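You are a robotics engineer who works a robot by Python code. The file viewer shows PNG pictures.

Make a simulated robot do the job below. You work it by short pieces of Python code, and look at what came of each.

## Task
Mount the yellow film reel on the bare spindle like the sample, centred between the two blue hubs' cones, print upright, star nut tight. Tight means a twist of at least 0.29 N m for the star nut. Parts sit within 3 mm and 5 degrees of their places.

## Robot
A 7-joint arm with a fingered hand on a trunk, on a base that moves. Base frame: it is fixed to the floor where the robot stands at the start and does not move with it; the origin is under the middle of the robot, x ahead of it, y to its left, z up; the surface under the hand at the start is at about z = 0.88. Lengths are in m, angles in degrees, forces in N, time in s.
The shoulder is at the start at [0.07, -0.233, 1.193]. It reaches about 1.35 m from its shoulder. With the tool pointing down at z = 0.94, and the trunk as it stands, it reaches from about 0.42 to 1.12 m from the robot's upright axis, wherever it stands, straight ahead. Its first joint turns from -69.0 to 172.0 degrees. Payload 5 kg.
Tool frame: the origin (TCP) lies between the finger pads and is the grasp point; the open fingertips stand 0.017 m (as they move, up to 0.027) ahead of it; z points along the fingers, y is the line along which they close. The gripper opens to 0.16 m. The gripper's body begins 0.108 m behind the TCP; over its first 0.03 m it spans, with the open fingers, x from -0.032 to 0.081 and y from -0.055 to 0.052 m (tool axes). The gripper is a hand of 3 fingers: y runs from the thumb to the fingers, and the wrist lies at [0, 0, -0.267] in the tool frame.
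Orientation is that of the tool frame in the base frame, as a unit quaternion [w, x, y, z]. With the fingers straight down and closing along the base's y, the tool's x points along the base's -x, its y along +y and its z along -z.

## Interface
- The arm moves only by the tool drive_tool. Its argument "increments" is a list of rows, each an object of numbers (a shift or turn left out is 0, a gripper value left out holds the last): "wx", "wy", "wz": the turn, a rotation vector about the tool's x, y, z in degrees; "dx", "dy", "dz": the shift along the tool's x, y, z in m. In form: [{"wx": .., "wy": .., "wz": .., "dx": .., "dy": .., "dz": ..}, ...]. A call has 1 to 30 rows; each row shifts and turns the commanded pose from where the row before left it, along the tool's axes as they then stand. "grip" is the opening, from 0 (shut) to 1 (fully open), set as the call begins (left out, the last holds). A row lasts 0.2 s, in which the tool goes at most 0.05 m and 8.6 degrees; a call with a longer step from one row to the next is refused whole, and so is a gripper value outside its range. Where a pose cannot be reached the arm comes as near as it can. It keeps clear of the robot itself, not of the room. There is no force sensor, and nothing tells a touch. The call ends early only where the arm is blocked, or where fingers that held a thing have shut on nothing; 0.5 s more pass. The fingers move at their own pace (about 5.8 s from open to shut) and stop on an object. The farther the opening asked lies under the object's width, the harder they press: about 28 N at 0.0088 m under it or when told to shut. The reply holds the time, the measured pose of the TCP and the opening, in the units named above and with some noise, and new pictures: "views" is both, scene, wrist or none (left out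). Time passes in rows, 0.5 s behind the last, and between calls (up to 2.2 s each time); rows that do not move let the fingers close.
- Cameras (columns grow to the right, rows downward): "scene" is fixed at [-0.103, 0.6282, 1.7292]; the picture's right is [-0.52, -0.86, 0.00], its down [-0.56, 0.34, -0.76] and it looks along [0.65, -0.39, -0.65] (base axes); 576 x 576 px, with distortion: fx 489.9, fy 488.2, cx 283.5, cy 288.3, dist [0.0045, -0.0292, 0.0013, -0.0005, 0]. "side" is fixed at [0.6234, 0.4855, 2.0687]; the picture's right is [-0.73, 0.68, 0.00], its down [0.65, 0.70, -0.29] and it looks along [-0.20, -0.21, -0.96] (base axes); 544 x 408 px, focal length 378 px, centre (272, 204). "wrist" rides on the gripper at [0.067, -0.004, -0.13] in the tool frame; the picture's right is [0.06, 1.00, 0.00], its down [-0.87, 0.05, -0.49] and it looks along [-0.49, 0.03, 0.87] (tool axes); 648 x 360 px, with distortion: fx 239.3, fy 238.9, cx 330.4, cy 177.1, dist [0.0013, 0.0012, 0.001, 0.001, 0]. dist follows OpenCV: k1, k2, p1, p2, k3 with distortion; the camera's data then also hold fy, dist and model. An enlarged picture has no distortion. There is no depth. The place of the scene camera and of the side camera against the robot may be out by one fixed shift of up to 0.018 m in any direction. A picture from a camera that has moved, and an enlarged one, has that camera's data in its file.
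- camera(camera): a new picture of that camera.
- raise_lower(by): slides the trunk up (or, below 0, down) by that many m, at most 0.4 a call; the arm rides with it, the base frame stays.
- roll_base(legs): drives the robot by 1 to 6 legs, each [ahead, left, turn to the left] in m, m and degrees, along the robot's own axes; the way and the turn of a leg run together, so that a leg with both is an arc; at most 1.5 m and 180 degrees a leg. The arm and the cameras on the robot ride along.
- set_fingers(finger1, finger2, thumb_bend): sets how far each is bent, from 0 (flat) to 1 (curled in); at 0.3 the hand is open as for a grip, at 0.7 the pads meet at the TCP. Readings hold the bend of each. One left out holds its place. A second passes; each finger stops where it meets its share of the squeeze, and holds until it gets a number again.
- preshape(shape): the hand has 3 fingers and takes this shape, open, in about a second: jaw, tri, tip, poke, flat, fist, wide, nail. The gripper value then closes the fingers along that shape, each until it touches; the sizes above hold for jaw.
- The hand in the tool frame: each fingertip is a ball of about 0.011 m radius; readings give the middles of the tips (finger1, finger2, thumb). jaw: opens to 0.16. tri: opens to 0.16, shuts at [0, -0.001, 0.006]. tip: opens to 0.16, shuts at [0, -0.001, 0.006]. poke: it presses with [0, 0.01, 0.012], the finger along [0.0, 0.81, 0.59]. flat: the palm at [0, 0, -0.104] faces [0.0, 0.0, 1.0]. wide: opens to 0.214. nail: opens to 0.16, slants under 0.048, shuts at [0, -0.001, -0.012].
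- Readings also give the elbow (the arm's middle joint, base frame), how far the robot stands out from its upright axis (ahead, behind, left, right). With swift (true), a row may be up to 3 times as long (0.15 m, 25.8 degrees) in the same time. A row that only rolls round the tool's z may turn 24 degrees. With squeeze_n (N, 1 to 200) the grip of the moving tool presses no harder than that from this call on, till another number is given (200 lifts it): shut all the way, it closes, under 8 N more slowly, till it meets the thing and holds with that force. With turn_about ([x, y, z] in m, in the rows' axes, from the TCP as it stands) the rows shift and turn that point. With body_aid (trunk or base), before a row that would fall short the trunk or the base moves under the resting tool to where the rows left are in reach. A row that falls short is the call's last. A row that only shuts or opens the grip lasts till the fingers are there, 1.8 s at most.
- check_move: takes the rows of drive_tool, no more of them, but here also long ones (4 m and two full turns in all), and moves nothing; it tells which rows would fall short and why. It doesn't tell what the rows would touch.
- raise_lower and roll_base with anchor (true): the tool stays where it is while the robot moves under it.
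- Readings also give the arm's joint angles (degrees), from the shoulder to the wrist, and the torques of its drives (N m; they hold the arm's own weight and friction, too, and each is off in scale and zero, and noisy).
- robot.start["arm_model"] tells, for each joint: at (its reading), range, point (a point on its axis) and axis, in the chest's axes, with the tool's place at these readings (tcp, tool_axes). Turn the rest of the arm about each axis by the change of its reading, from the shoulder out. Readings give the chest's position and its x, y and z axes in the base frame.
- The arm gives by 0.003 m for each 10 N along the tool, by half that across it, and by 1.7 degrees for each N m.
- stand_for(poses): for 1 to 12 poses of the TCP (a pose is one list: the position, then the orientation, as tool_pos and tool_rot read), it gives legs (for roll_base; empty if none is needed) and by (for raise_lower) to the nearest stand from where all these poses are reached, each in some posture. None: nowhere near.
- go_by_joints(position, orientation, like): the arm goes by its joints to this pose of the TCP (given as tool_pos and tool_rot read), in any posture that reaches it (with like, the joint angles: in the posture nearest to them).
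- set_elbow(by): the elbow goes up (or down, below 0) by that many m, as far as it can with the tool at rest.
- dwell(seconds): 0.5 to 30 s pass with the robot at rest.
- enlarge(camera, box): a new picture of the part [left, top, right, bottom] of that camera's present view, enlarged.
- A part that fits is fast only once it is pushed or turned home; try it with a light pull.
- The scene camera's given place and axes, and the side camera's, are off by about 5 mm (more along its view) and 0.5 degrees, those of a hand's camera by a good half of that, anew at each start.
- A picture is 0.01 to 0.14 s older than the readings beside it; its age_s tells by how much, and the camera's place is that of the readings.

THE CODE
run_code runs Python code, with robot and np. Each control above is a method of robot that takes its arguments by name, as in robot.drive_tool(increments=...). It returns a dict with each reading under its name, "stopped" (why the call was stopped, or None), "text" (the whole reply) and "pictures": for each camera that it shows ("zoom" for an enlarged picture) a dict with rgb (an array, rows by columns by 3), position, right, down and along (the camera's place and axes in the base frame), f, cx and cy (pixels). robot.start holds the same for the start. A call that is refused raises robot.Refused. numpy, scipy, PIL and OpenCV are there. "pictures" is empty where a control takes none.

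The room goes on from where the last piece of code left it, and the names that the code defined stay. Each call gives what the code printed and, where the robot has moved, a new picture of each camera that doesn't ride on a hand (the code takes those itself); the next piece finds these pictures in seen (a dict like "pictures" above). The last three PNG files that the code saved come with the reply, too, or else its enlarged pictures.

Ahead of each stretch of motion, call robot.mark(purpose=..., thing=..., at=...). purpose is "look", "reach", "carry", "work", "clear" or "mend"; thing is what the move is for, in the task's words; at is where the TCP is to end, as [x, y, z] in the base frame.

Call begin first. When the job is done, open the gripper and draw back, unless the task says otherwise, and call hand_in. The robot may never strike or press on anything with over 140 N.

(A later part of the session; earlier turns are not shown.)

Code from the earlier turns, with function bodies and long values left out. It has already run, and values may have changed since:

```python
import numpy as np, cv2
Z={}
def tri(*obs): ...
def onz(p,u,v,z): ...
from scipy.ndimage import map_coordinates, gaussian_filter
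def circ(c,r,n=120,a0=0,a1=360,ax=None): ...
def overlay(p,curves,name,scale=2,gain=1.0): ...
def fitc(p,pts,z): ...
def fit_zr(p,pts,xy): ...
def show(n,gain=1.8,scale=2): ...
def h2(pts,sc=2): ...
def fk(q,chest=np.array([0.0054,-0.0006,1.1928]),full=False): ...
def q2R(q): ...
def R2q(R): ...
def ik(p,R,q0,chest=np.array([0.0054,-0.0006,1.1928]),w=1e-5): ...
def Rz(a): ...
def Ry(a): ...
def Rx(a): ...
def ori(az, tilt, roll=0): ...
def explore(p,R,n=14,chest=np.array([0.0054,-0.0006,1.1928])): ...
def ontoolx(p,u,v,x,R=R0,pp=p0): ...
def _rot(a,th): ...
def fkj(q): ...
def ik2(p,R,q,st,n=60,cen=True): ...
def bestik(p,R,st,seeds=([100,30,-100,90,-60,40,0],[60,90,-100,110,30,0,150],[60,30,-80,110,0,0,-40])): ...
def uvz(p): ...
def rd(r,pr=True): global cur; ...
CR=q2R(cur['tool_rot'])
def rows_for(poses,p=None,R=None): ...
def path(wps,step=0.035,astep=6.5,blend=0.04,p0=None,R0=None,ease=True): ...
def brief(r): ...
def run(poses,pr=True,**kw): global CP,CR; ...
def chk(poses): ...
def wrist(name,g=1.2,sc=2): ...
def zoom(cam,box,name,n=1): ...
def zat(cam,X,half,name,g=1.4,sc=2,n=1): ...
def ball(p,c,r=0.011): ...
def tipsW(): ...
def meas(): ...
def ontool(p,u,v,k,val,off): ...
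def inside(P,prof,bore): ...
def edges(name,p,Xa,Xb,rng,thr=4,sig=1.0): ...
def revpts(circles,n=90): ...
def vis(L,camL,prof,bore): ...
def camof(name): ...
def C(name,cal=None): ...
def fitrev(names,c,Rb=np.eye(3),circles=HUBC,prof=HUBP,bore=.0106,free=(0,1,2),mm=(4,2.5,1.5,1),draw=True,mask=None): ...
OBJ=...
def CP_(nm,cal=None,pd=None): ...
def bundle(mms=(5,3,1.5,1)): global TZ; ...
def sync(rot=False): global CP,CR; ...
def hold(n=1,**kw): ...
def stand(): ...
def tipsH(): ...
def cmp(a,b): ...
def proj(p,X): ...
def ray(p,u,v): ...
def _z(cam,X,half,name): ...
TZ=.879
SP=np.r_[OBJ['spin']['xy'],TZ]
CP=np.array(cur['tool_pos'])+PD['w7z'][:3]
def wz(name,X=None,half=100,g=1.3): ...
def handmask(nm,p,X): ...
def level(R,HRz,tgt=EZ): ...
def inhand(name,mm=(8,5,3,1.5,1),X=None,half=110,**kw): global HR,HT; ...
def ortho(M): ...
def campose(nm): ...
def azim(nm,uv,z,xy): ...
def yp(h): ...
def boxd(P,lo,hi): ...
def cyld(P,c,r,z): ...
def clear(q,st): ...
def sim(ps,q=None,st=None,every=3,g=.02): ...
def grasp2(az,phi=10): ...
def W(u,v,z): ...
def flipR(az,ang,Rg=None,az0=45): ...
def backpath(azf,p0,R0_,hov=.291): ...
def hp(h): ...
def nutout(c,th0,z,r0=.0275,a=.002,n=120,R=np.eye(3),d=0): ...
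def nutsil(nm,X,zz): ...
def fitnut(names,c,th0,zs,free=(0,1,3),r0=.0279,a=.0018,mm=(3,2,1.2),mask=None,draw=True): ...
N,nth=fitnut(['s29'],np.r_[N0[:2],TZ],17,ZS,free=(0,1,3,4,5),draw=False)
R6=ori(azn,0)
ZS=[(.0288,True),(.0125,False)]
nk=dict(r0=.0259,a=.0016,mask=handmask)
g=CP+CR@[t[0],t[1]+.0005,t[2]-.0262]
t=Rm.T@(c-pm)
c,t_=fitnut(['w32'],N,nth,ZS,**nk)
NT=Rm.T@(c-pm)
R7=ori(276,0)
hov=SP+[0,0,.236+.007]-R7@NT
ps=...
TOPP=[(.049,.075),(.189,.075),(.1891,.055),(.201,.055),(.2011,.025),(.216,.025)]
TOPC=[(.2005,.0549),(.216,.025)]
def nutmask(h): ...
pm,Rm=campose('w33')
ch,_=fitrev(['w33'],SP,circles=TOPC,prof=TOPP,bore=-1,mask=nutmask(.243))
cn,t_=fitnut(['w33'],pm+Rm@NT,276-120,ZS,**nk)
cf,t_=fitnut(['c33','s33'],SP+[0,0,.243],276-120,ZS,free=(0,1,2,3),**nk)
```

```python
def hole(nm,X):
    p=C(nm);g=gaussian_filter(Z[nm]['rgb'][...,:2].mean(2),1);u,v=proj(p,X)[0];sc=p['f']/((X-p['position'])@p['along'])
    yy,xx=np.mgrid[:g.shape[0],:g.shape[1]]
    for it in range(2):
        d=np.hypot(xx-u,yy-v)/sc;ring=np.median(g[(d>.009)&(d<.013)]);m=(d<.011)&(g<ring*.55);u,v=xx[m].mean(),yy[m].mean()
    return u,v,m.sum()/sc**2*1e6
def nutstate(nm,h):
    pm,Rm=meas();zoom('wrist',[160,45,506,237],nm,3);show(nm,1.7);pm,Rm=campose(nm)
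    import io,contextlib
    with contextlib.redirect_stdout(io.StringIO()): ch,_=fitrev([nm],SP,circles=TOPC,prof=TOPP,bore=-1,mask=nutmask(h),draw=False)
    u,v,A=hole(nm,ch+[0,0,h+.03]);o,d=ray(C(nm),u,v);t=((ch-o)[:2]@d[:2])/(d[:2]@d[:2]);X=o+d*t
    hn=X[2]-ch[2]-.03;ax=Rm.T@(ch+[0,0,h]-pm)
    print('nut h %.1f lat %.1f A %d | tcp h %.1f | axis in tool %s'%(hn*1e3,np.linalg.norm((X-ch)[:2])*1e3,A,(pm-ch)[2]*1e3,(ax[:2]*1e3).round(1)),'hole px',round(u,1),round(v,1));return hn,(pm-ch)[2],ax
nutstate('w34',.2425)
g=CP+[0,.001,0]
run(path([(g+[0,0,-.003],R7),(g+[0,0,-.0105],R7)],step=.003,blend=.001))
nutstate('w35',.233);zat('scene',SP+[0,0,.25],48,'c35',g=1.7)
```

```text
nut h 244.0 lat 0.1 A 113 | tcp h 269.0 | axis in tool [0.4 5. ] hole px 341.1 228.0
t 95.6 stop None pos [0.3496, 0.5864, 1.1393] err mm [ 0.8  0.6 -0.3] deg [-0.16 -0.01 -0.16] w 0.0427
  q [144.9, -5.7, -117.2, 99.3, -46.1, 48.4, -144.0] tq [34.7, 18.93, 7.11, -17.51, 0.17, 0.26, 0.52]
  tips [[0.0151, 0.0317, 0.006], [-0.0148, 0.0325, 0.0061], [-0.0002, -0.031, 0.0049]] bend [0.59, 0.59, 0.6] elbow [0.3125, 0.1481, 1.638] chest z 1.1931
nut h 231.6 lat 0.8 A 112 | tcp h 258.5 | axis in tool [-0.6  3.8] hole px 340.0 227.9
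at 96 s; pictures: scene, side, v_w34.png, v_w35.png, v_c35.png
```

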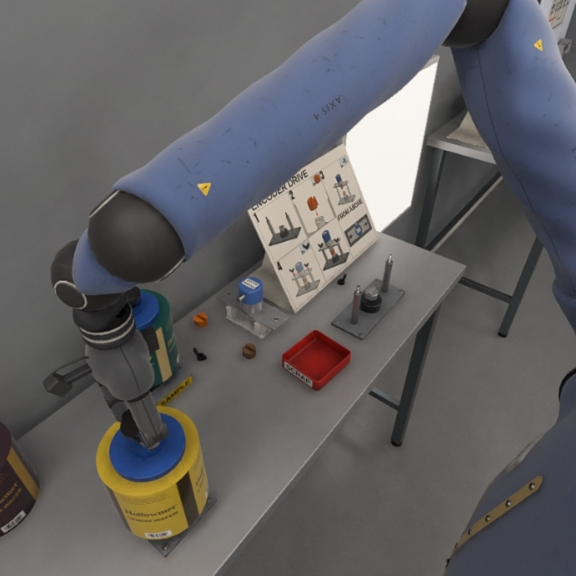

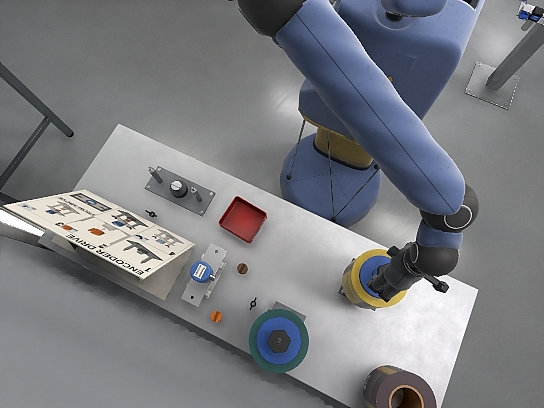

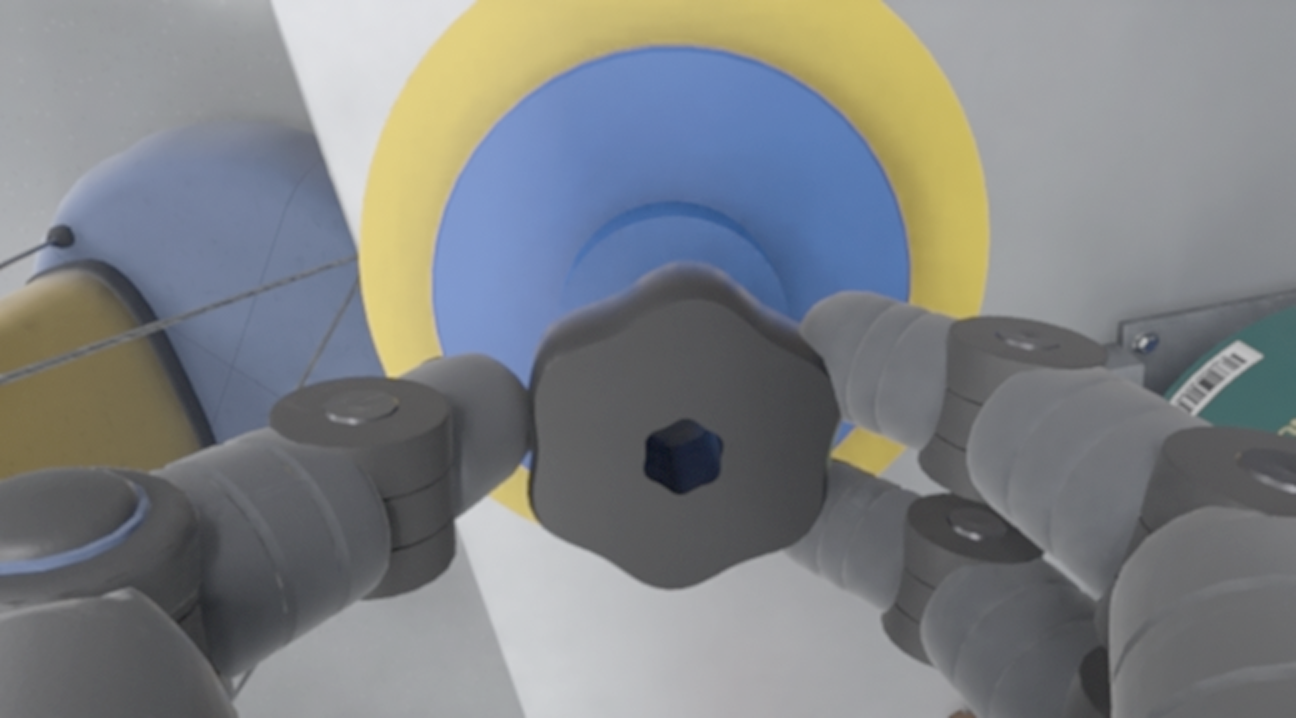

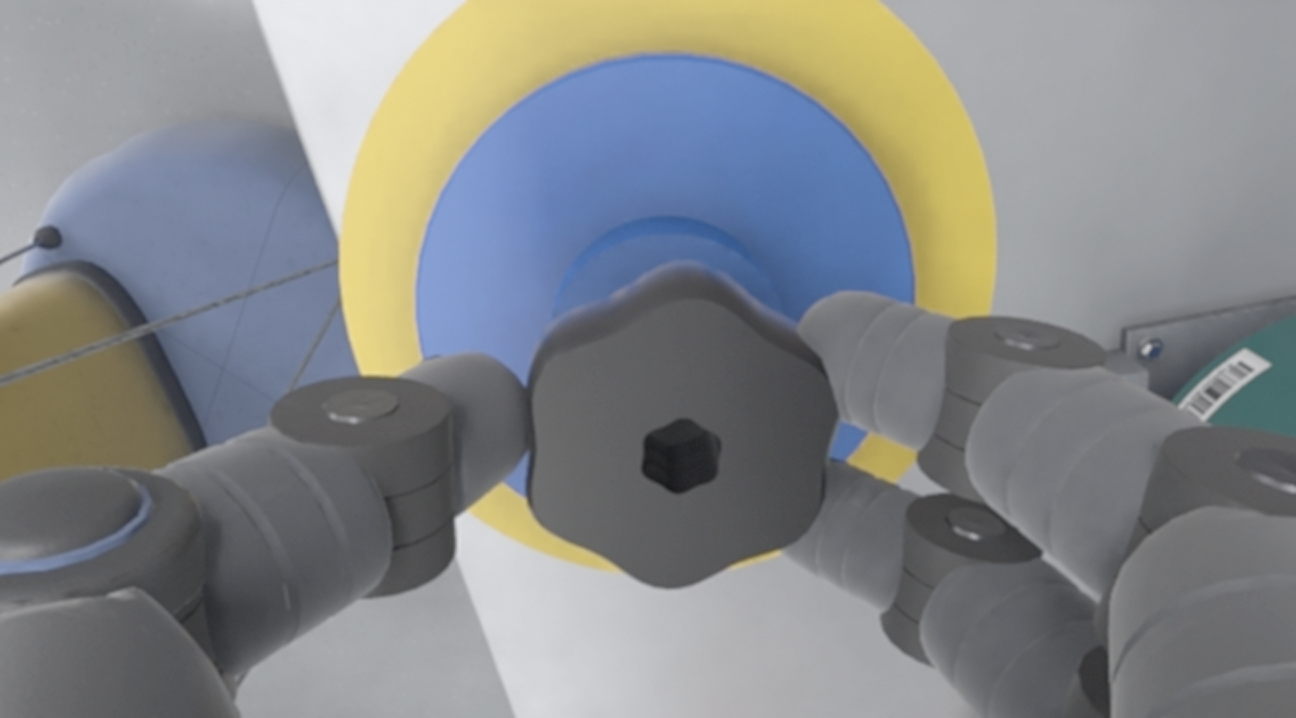

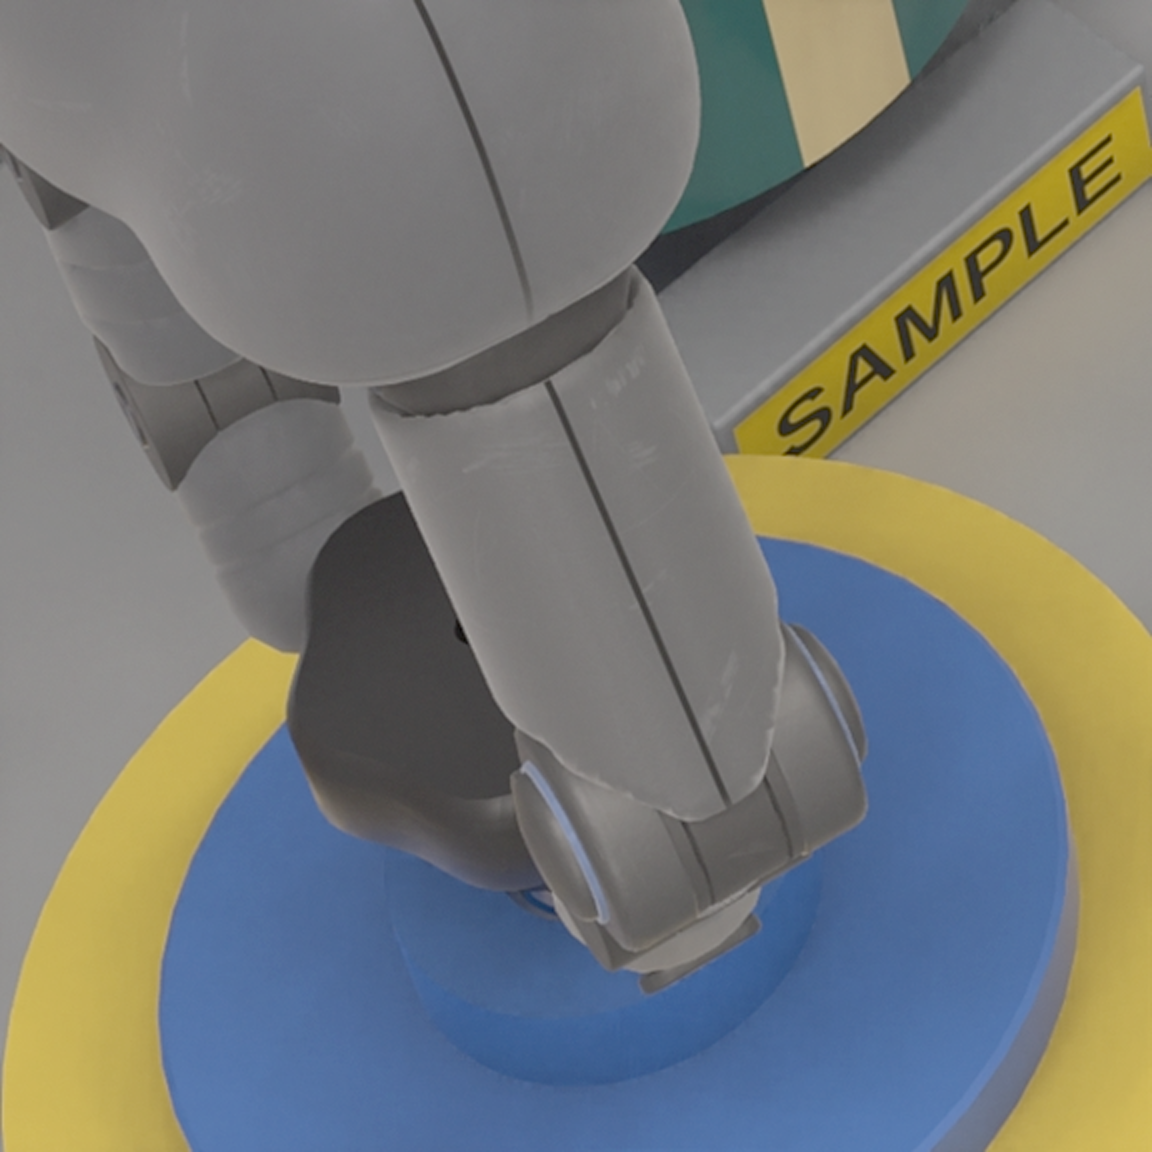

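```python
th0=.2585;z0=CP[2]
for i in range(4):
    g=CP+[0,0,-.004]+(CR@[0,-.0006,0] if i==0 else 0)
    run([((CP+g)/2,R7),(g,R7)])
    hn,th_,ax=nutstate('w36',th0-.0265-(z0-CP[2]));lag=th_-(th0-(z0-CP[2]));print('lag mm',round(lag*1e3,1))
    if lag>.0008:break
zat('scene',SP+[0,0,.25],48,'c36',g=1.7)
```

```text
t 96.3 stop None pos [0.3493, 0.5854, 1.1354] err mm [ 1.1 -0.3 -0.2] deg [-0.32 -0.02 -0.16] w 0.0427
  q [144.7, -5.8, -117.2, 99.5, -46.1, 48.1, -143.8] tq [34.11, 16.52, 9.62, -17.51, 0.35, -0.03, 0.27]
  tips [[0.0151, 0.0317, 0.006], [-0.0148, 0.0325, 0.0061], [-0.0002, -0.031, 0.0049]] bend [0.59, 0.59, 0.6] elbow [0.3151, 0.1499, 1.6412] chest z 1.1931
nut h 227.0 lat 0.1 A 108 | tcp h 254.8 | axis in tool [-0.9  4.6] hole px 339.5 228.1
lag mm 0.3
t 97.0 stop None pos [0.3491, 0.5867, 1.1314] err mm [ 0.9  1.  -0.2] deg [-0.32 -0.02 -0.16] w 0.0427
  q [144.4, -5.8, -117.3, 99.7, -46.0, 47.8, -143.7] tq [35.28, 16.42, 11.4, -17.1, 0.63, -0.1, 0.37]
  tips [[0.0151, 0.0317, 0.006], [-0.0148, 0.0325, 0.0061], [-0.0002, -0.031, 0.0049]] bend [0.59, 0.59, 0.6] elbow [0.318, 0.1522, 1.6361] chest z 1.1931
nut h 223.5 lat 0.2 A 103 | tcp h 251.2 | axis in tool [-0.9  4.2] hole px 339.4 228.1
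lag mm 0.7
t 97.6 stop None pos [0.3488, 0.5851, 1.1289] err mm [ 0.6 -0.6  1.3] deg [-0.24 -0.09 -0.16] w 0.0428
  q [144.3, -5.8, -117.3, 99.9, -46.0, 47.3, -143.5] tq [34.24, 16.59, 9.77, -13.08, 0.66, 0.41, 0.55]
  tips [[0.0151, 0.0317, 0.006], [-0.0148, 0.0325, 0.0061], [-0.0002, -0.031, 0.0049]] bend [0.59, 0.59, 0.6] elbow [0.3152, 0.15, 1.636] chest z 1.1936
nut h 224.5 lat 0.1 A 98 | tcp h 248.8 | axis in tool [0.1 4.2] hole px 339.4 230.0
lag mm 2.3
at 98 s; pictures: scene, side, v_w36.png, v_c36.png
```

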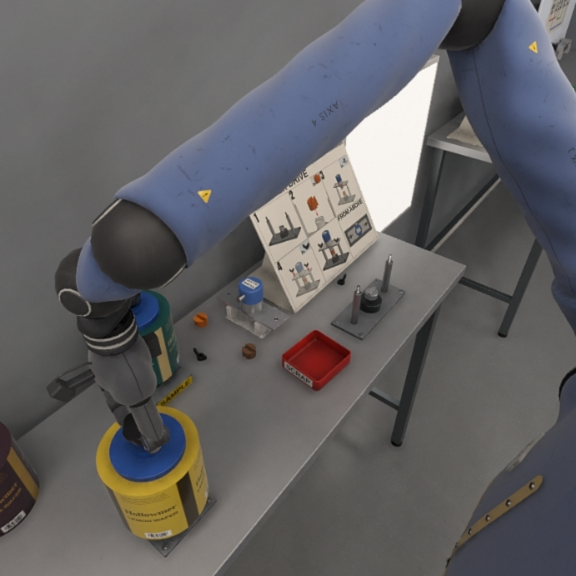

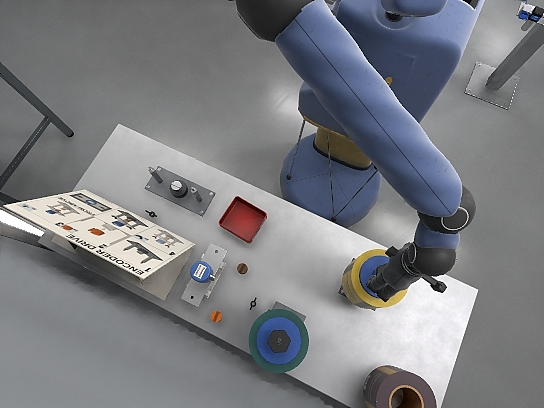

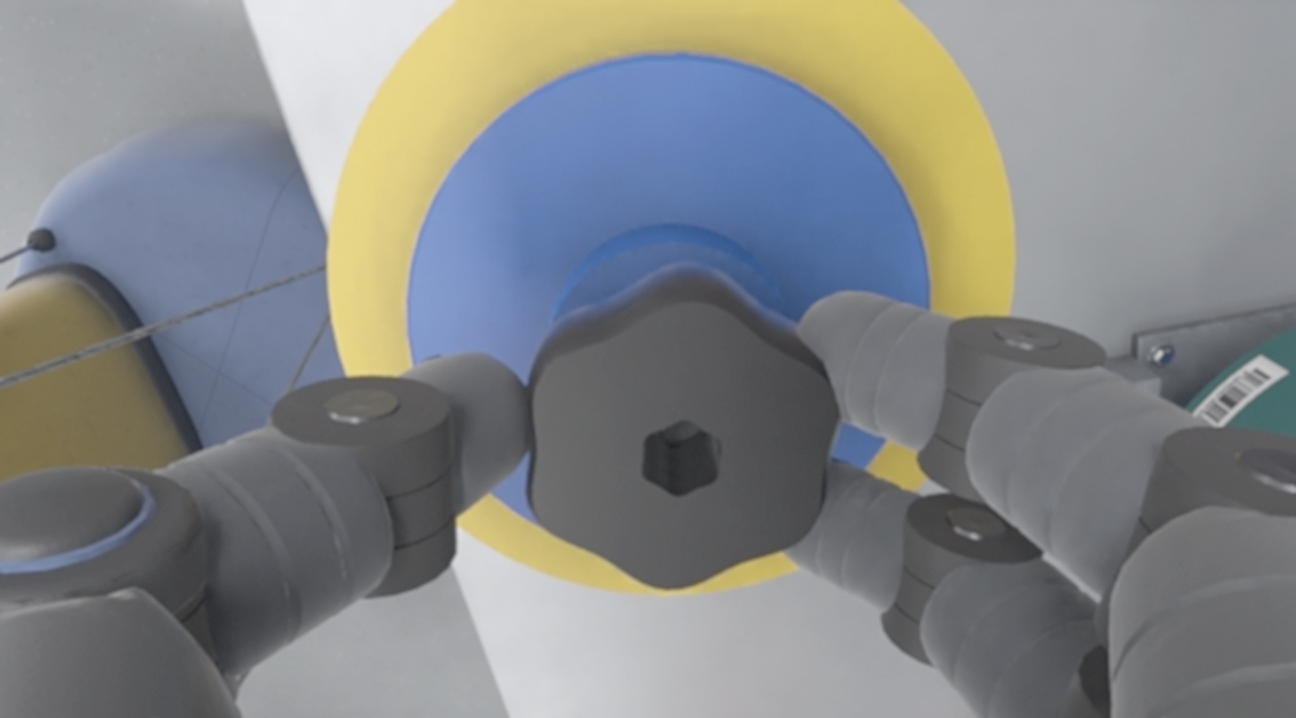

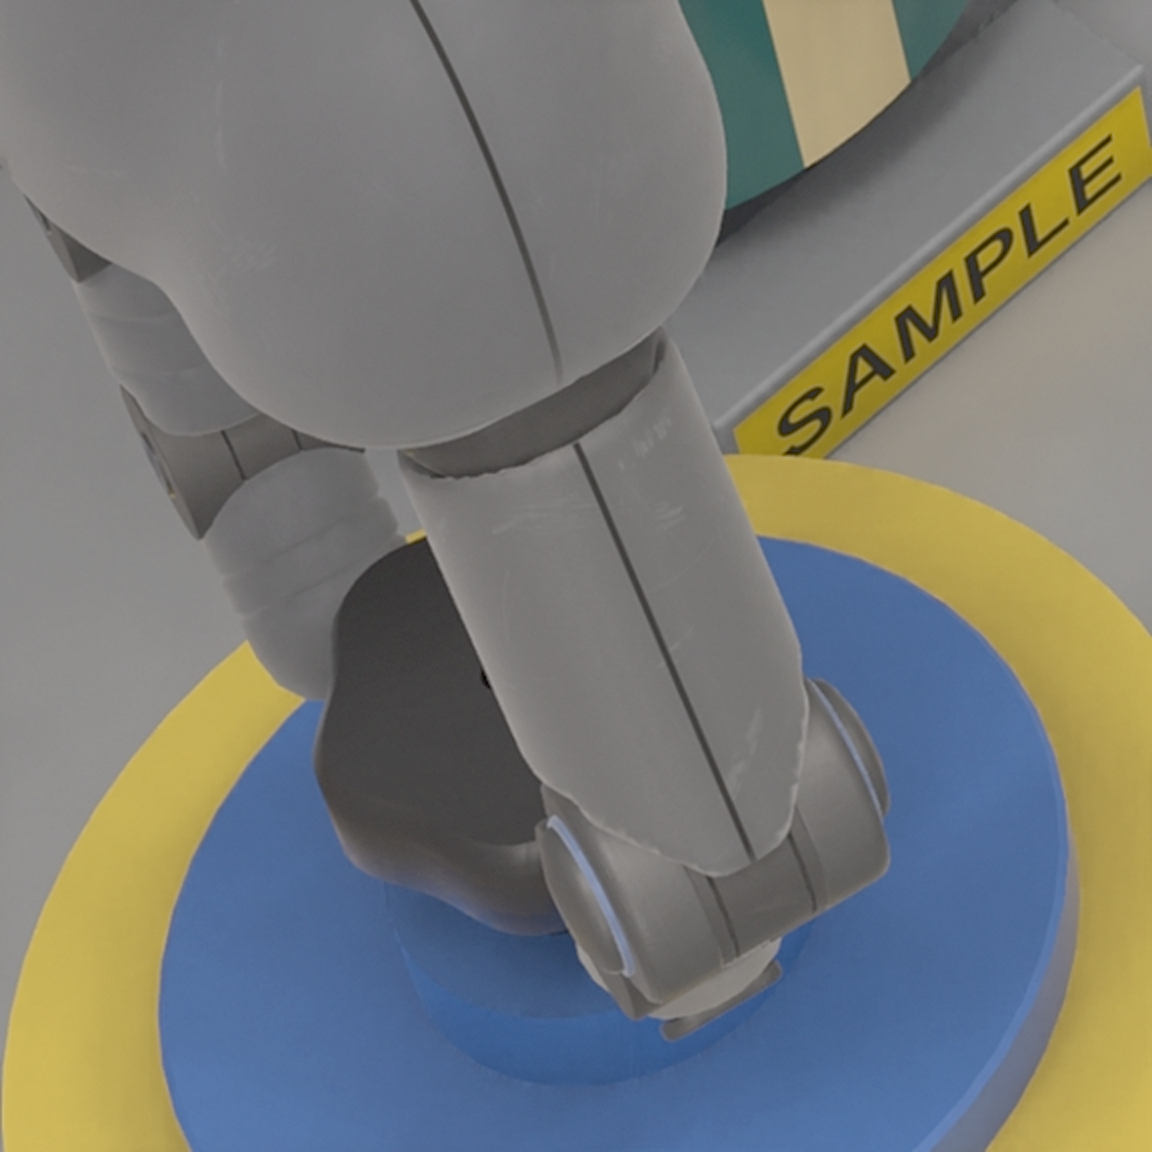

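```python
NA=np.array([-.0003,.0042,0]);AXC=CP+CR@NA;AZ=276.
def turnposes(deg,dz,rate=23.5,na=None):
    na=NA if na is None else na
    n=int(np.ceil(abs(deg)/rate+1));v=np.ones(n);v[0]=v[-1]=.5;k=np.cumsum(v)/v.sum();out=[]
    for f in k:
        R=ori(AZ-deg*f,0);out.append((np.r_[AXC[:2],CP[2]+dz*f]-R@na,R))
    return out
def turn(deg,dz,rate=23.5,**kw):
    global AZ
    ps=turnposes(deg,dz,rate);r=run(ps,**kw);AZ-=deg;return r
robot.mark(purpose="work",thing="star nut",at=(CP+[0,0,-.004]).tolist())
turn(300,-.0008)
nutstate('w37',.222);zat('scene',SP+[0,0,.25],48,'c37',g=1.7)
```

```text
t 101.1 stop None pos [0.3506, 0.5822, 1.1254] err mm [ 0.1  0.  -1.4] deg [-0.05 -0.22 -0.24] w 0.0415
  q [128.0, -1.6, -98.1, 96.9, -75.9, 36.2, 145.3] tq [39.87, 14.2, 11.87, -11.48, -1.17, 0.16, 0.48]
  tips [[0.0147, 0.028, 0.0052], [-0.0148, 0.0325, 0.0061], [-0.0004, -0.0304, 0.005]] bend [0.61, 0.59, 0.6] elbow [0.4323, 0.1564, 1.5343] chest z 1.193
nut h 224.8 lat 0.1 A 71 | tcp h 247.3 | axis in tool [-2.2  3.4] hole px 336.6 238.9
at 101 s; pictures: scene, side, v_w37.png, v_c37.png
```

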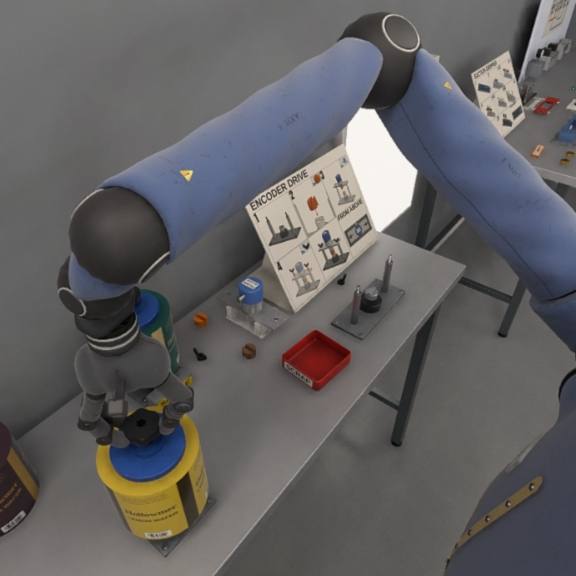

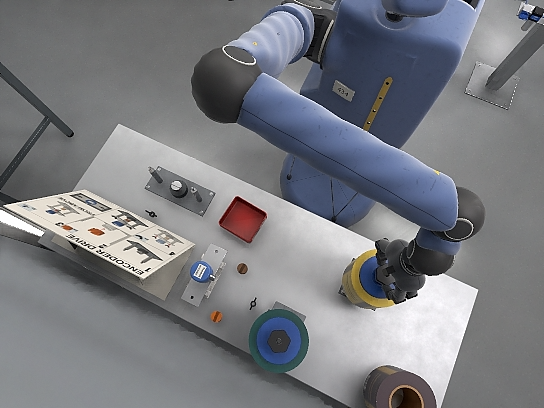

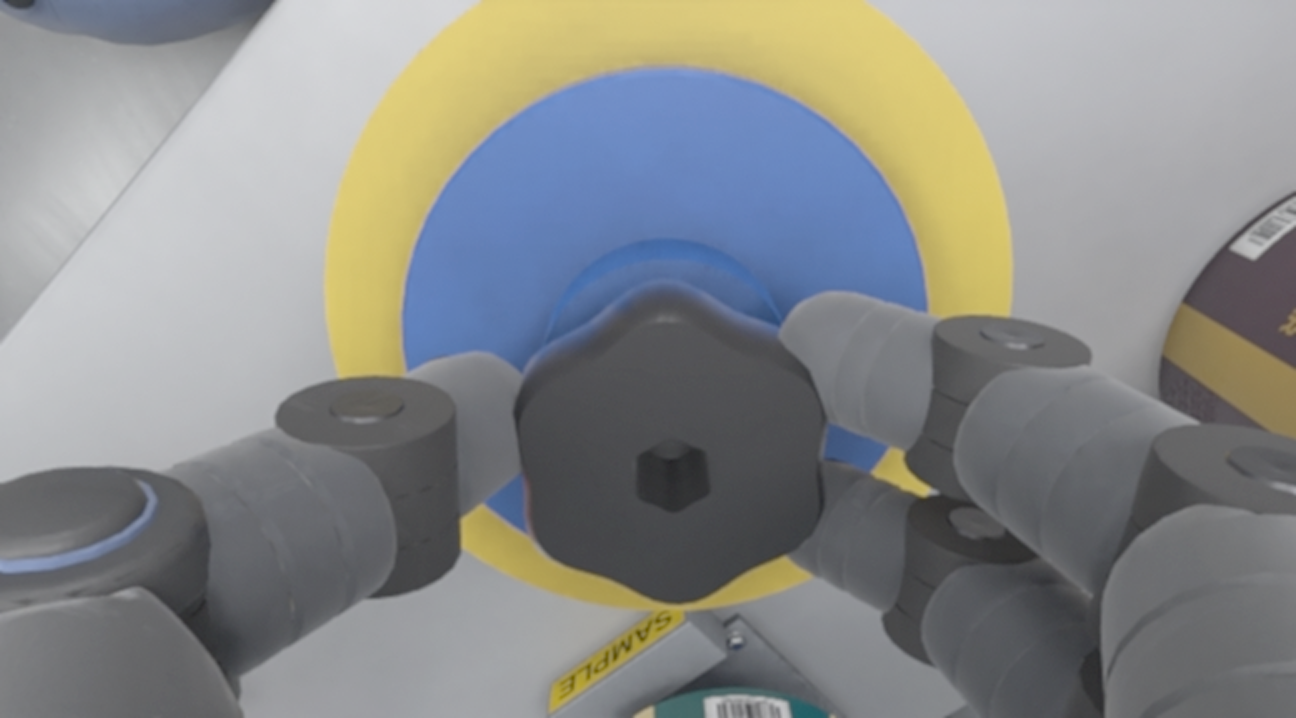

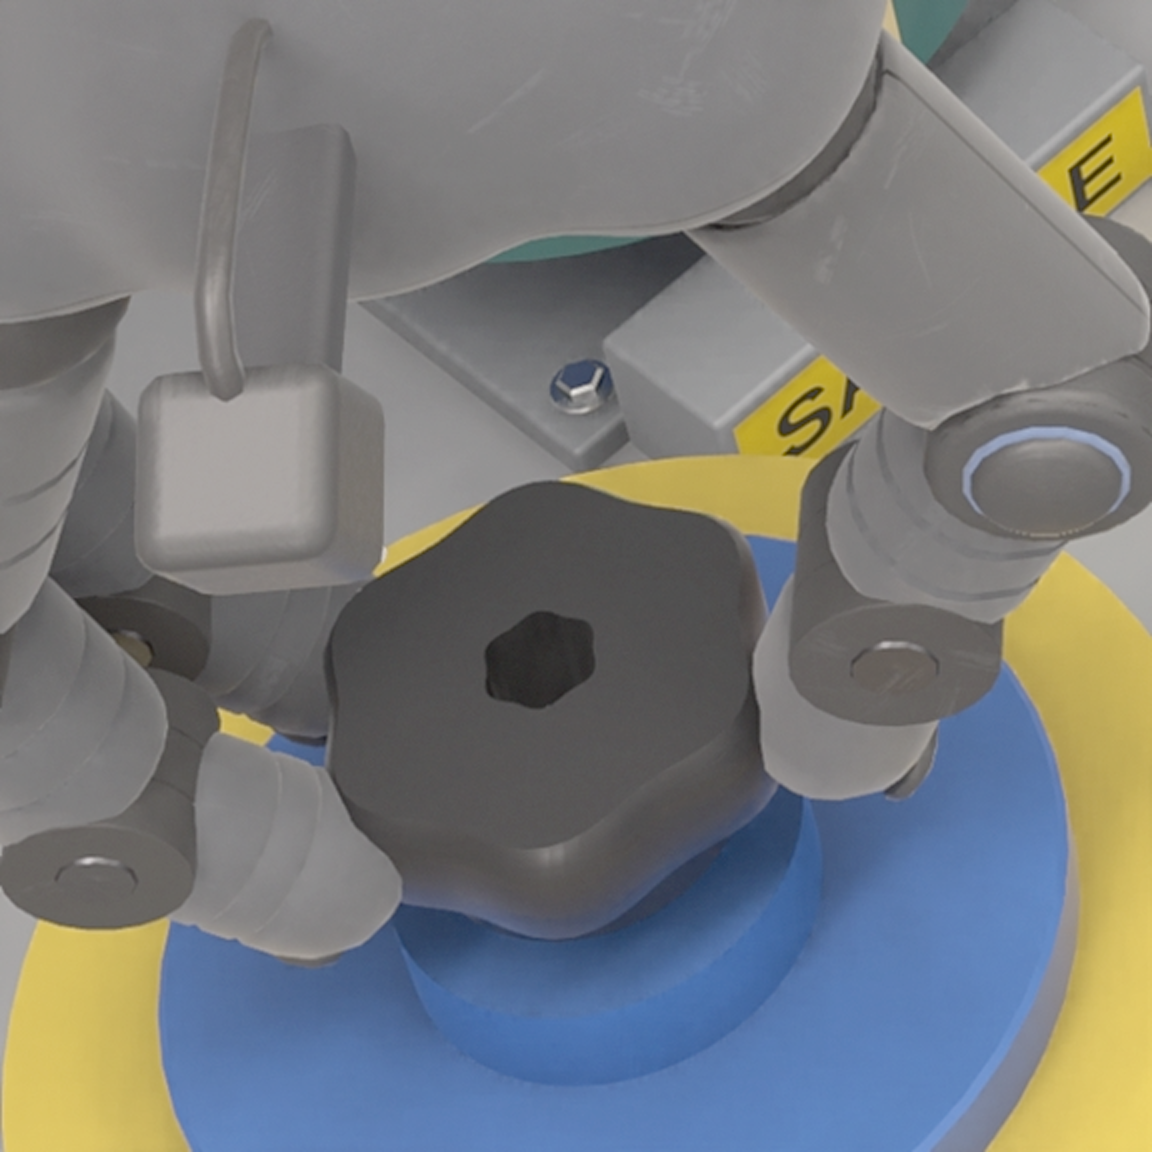

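```python
def holeh(nm,uv):
    o,d=ray(C(nm),*uv);t=((SP-o)[:2]@d[:2])/(d[:2]@d[:2]);X=o+d*t;return round((X[2]-TZ-.03)*1e3,2),round(np.linalg.norm((X-SP)[:2])*1e3,2)
print(holeh('c37',h2([(540,660)])[0]))
o,d=ray(C('a2'),*h2([(511,284)])[0]);S_=OBJ['sample']['xy'];t=((S_-o[:2])@d[:2])/(d[:2]@d[:2]);print('sample',(o+d*t)[2]-TZ-.03)
c,t_=fitnut(['c36'],SP+[0,0,.223],36,ZS,free=(2,3),**nk);print((c[2]-TZ)*1e3)
c,t_=fitnut(['c37'],SP+[0,0,.222],40,ZS,free=(2,3),**nk);print((c[2]-TZ)*1e3)
```

```text
(np.float64(221.91), np.float64(0.07))
sample 0.2166112382321891
['c36'] nut [0.3536 0.5847 1.1045] lobe 34.6 r [0.0259 0.0016] n 32 med 0.28
224.41969845705933
['c37'] nut [0.3536 0.5847 1.1033] lobe 43.8 r [0.0259 0.0016] n 63 med 0.2
223.15243314052069
at 101 s; pictures: o_c36.png, o_c37.png
```

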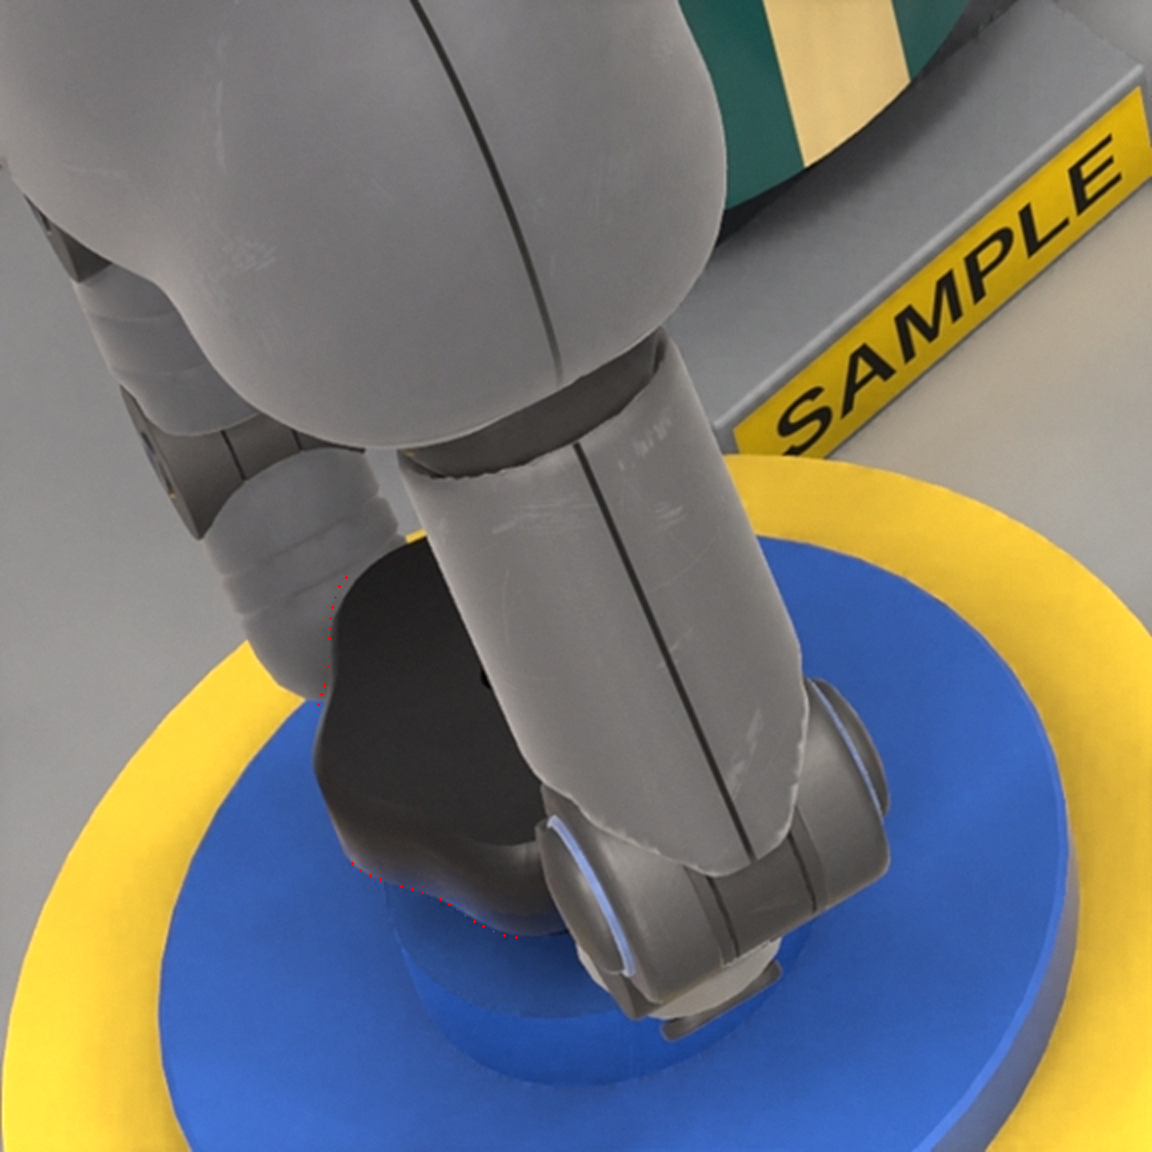

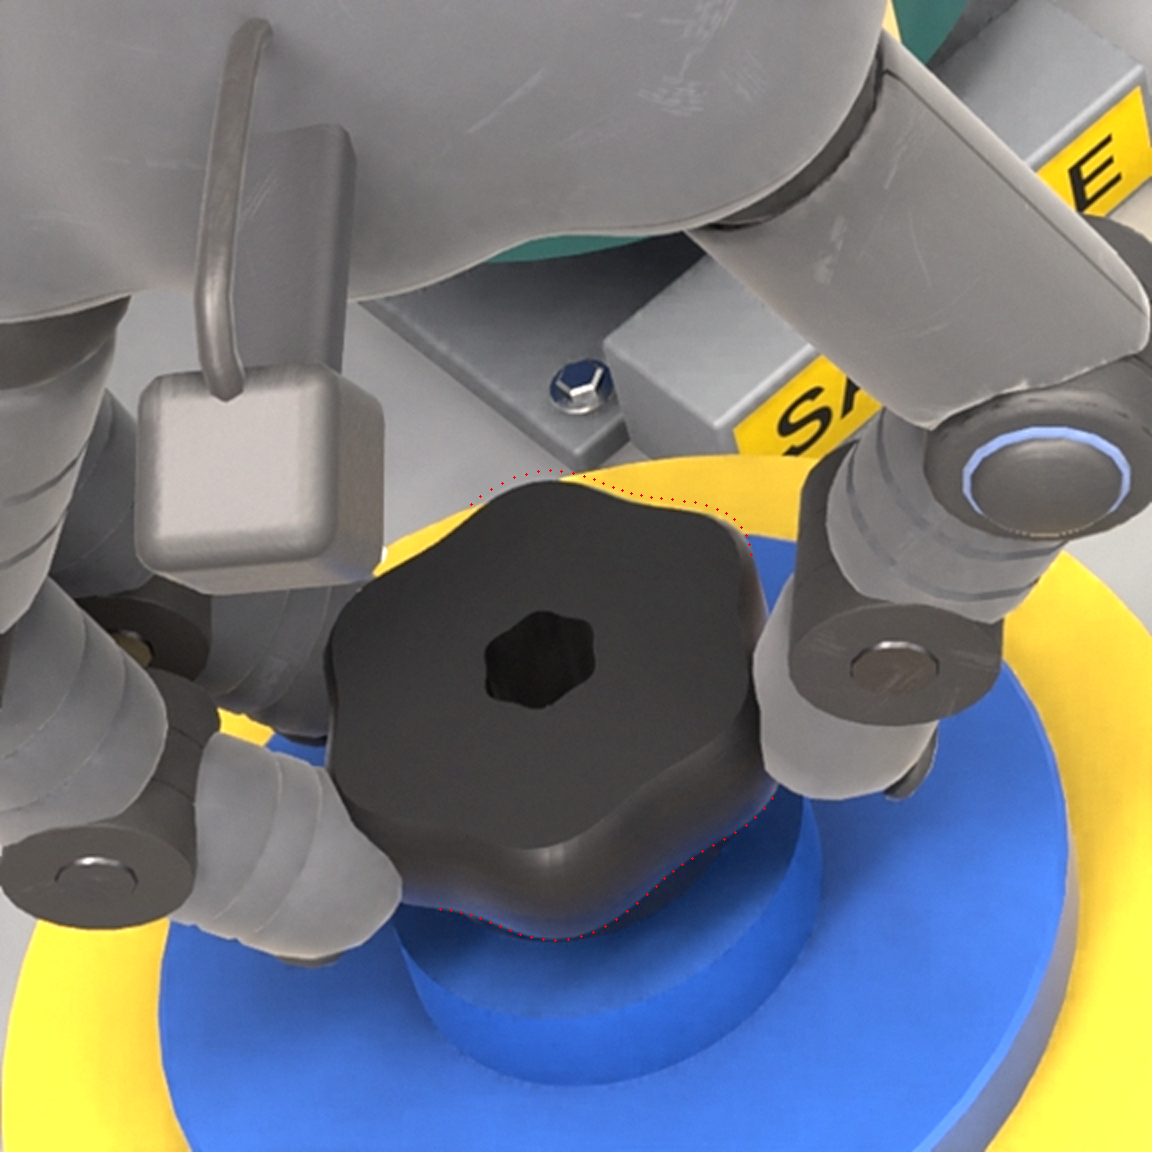

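```python
import io,contextlib
ZS=[(.0288,True),(.0139,False)]
def scenenut(nm,h,th):
    zat('scene',SP+[0,0,.25],48,nm,g=1.7,n=3)
    with contextlib.redirect_stdout(io.StringIO()):
        best=None
        for t0 in (th,th+20,th-20):
            c,t_=fitnut([nm],SP+[0,0,h],t0,ZS,free=(2,3),draw=False,**nk)
            X=nutout(c,t_,.0288,.0259,.0016);e,n,ok=edges(nm,C(nm),X,nutout(c,t_,.0288,.0259,.0016,d=.01),2,thr=8)
            if best is None or ok.sum()>best[0]:best=(ok.sum(),c,t_)
        c,t_=fitnut([nm],best[1],best[2],ZS,free=(2,3),**nk)
    u,v,A=hole(nm,SP+[0,0,h+.03]);print('NUT h %.2f lobe %.1f hole'%((c[2]-TZ)*1e3,t_%60),holeh(nm,(u,v)));return c[2]-TZ,t_%60
hn,lob=scenenut('c37',.222,44)
def regrip(az,sq=15):
    hold(1,grip=.43,pr=False)
    turn(AZ-az,.8808+hn+.0265-CP[2],pr=False)
    hold(1,grip=0,squeeze_n=sq)
regrip(240+lob)
turn(300,-.0015)
hn,lob=scenenut('c38',hn-.0014,lob);nutstate('w38',hn);
```

```text
NUT h 221.58 lobe 43.9 hole (np.float64(222.06), np.float64(0.04))
t 107.5 stop None pos [0.3486, 0.5856, 1.1282] err mm [ 0.3  0.4 -0.7] deg [-0.18  0.14 -0.22] w 0.0423
  q [156.4, -13.0, -133.2, 101.8, -14.3, 52.0, -136.7] tq [30.36, 22.91, 4.37, -16.79, 0.21, 0.51, 0.38]
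  tips [[0.015, 0.0318, 0.0059], [-0.0146, 0.0345, 0.0066], [0.0006, -0.0308, 0.0039]] bend [0.59, 0.58, 0.6] elbow [0.2028, 0.1719, 1.6779] chest z 1.1929
t 110.9 stop None pos [0.3511, 0.5808, 1.1276] err mm [ 0.1 -1.1  0.2] deg [-0.32  0.16 -0.41] w 0.0426
  q [127.6, -1.5, -97.7, 96.8, -76.6, 36.2, 137.4] tq [42.63, 11.3, 16.01, -13.43, 0.33, -0.29, 0.58]
  tips [[0.0152, 0.0305, 0.006], [-0.0149, 0.0332, 0.0061], [0.0006, -0.0308, 0.0039]] bend [0.6, 0.59, 0.6] elbow [0.4313, 0.1567, 1.5316] chest z 1.1936
NUT h 220.26 lobe 46.9 hole (np.float64(220.74), np.float64(0.03))
nut h 224.3 lat 1.2 A 44 | tcp h 247.2 | axis in tool [-1.5  4.5] hole px 343.2 235.8
at 111 s; pictures: scene, side, v_c38.png, o_c38.png, v_w38.png
```

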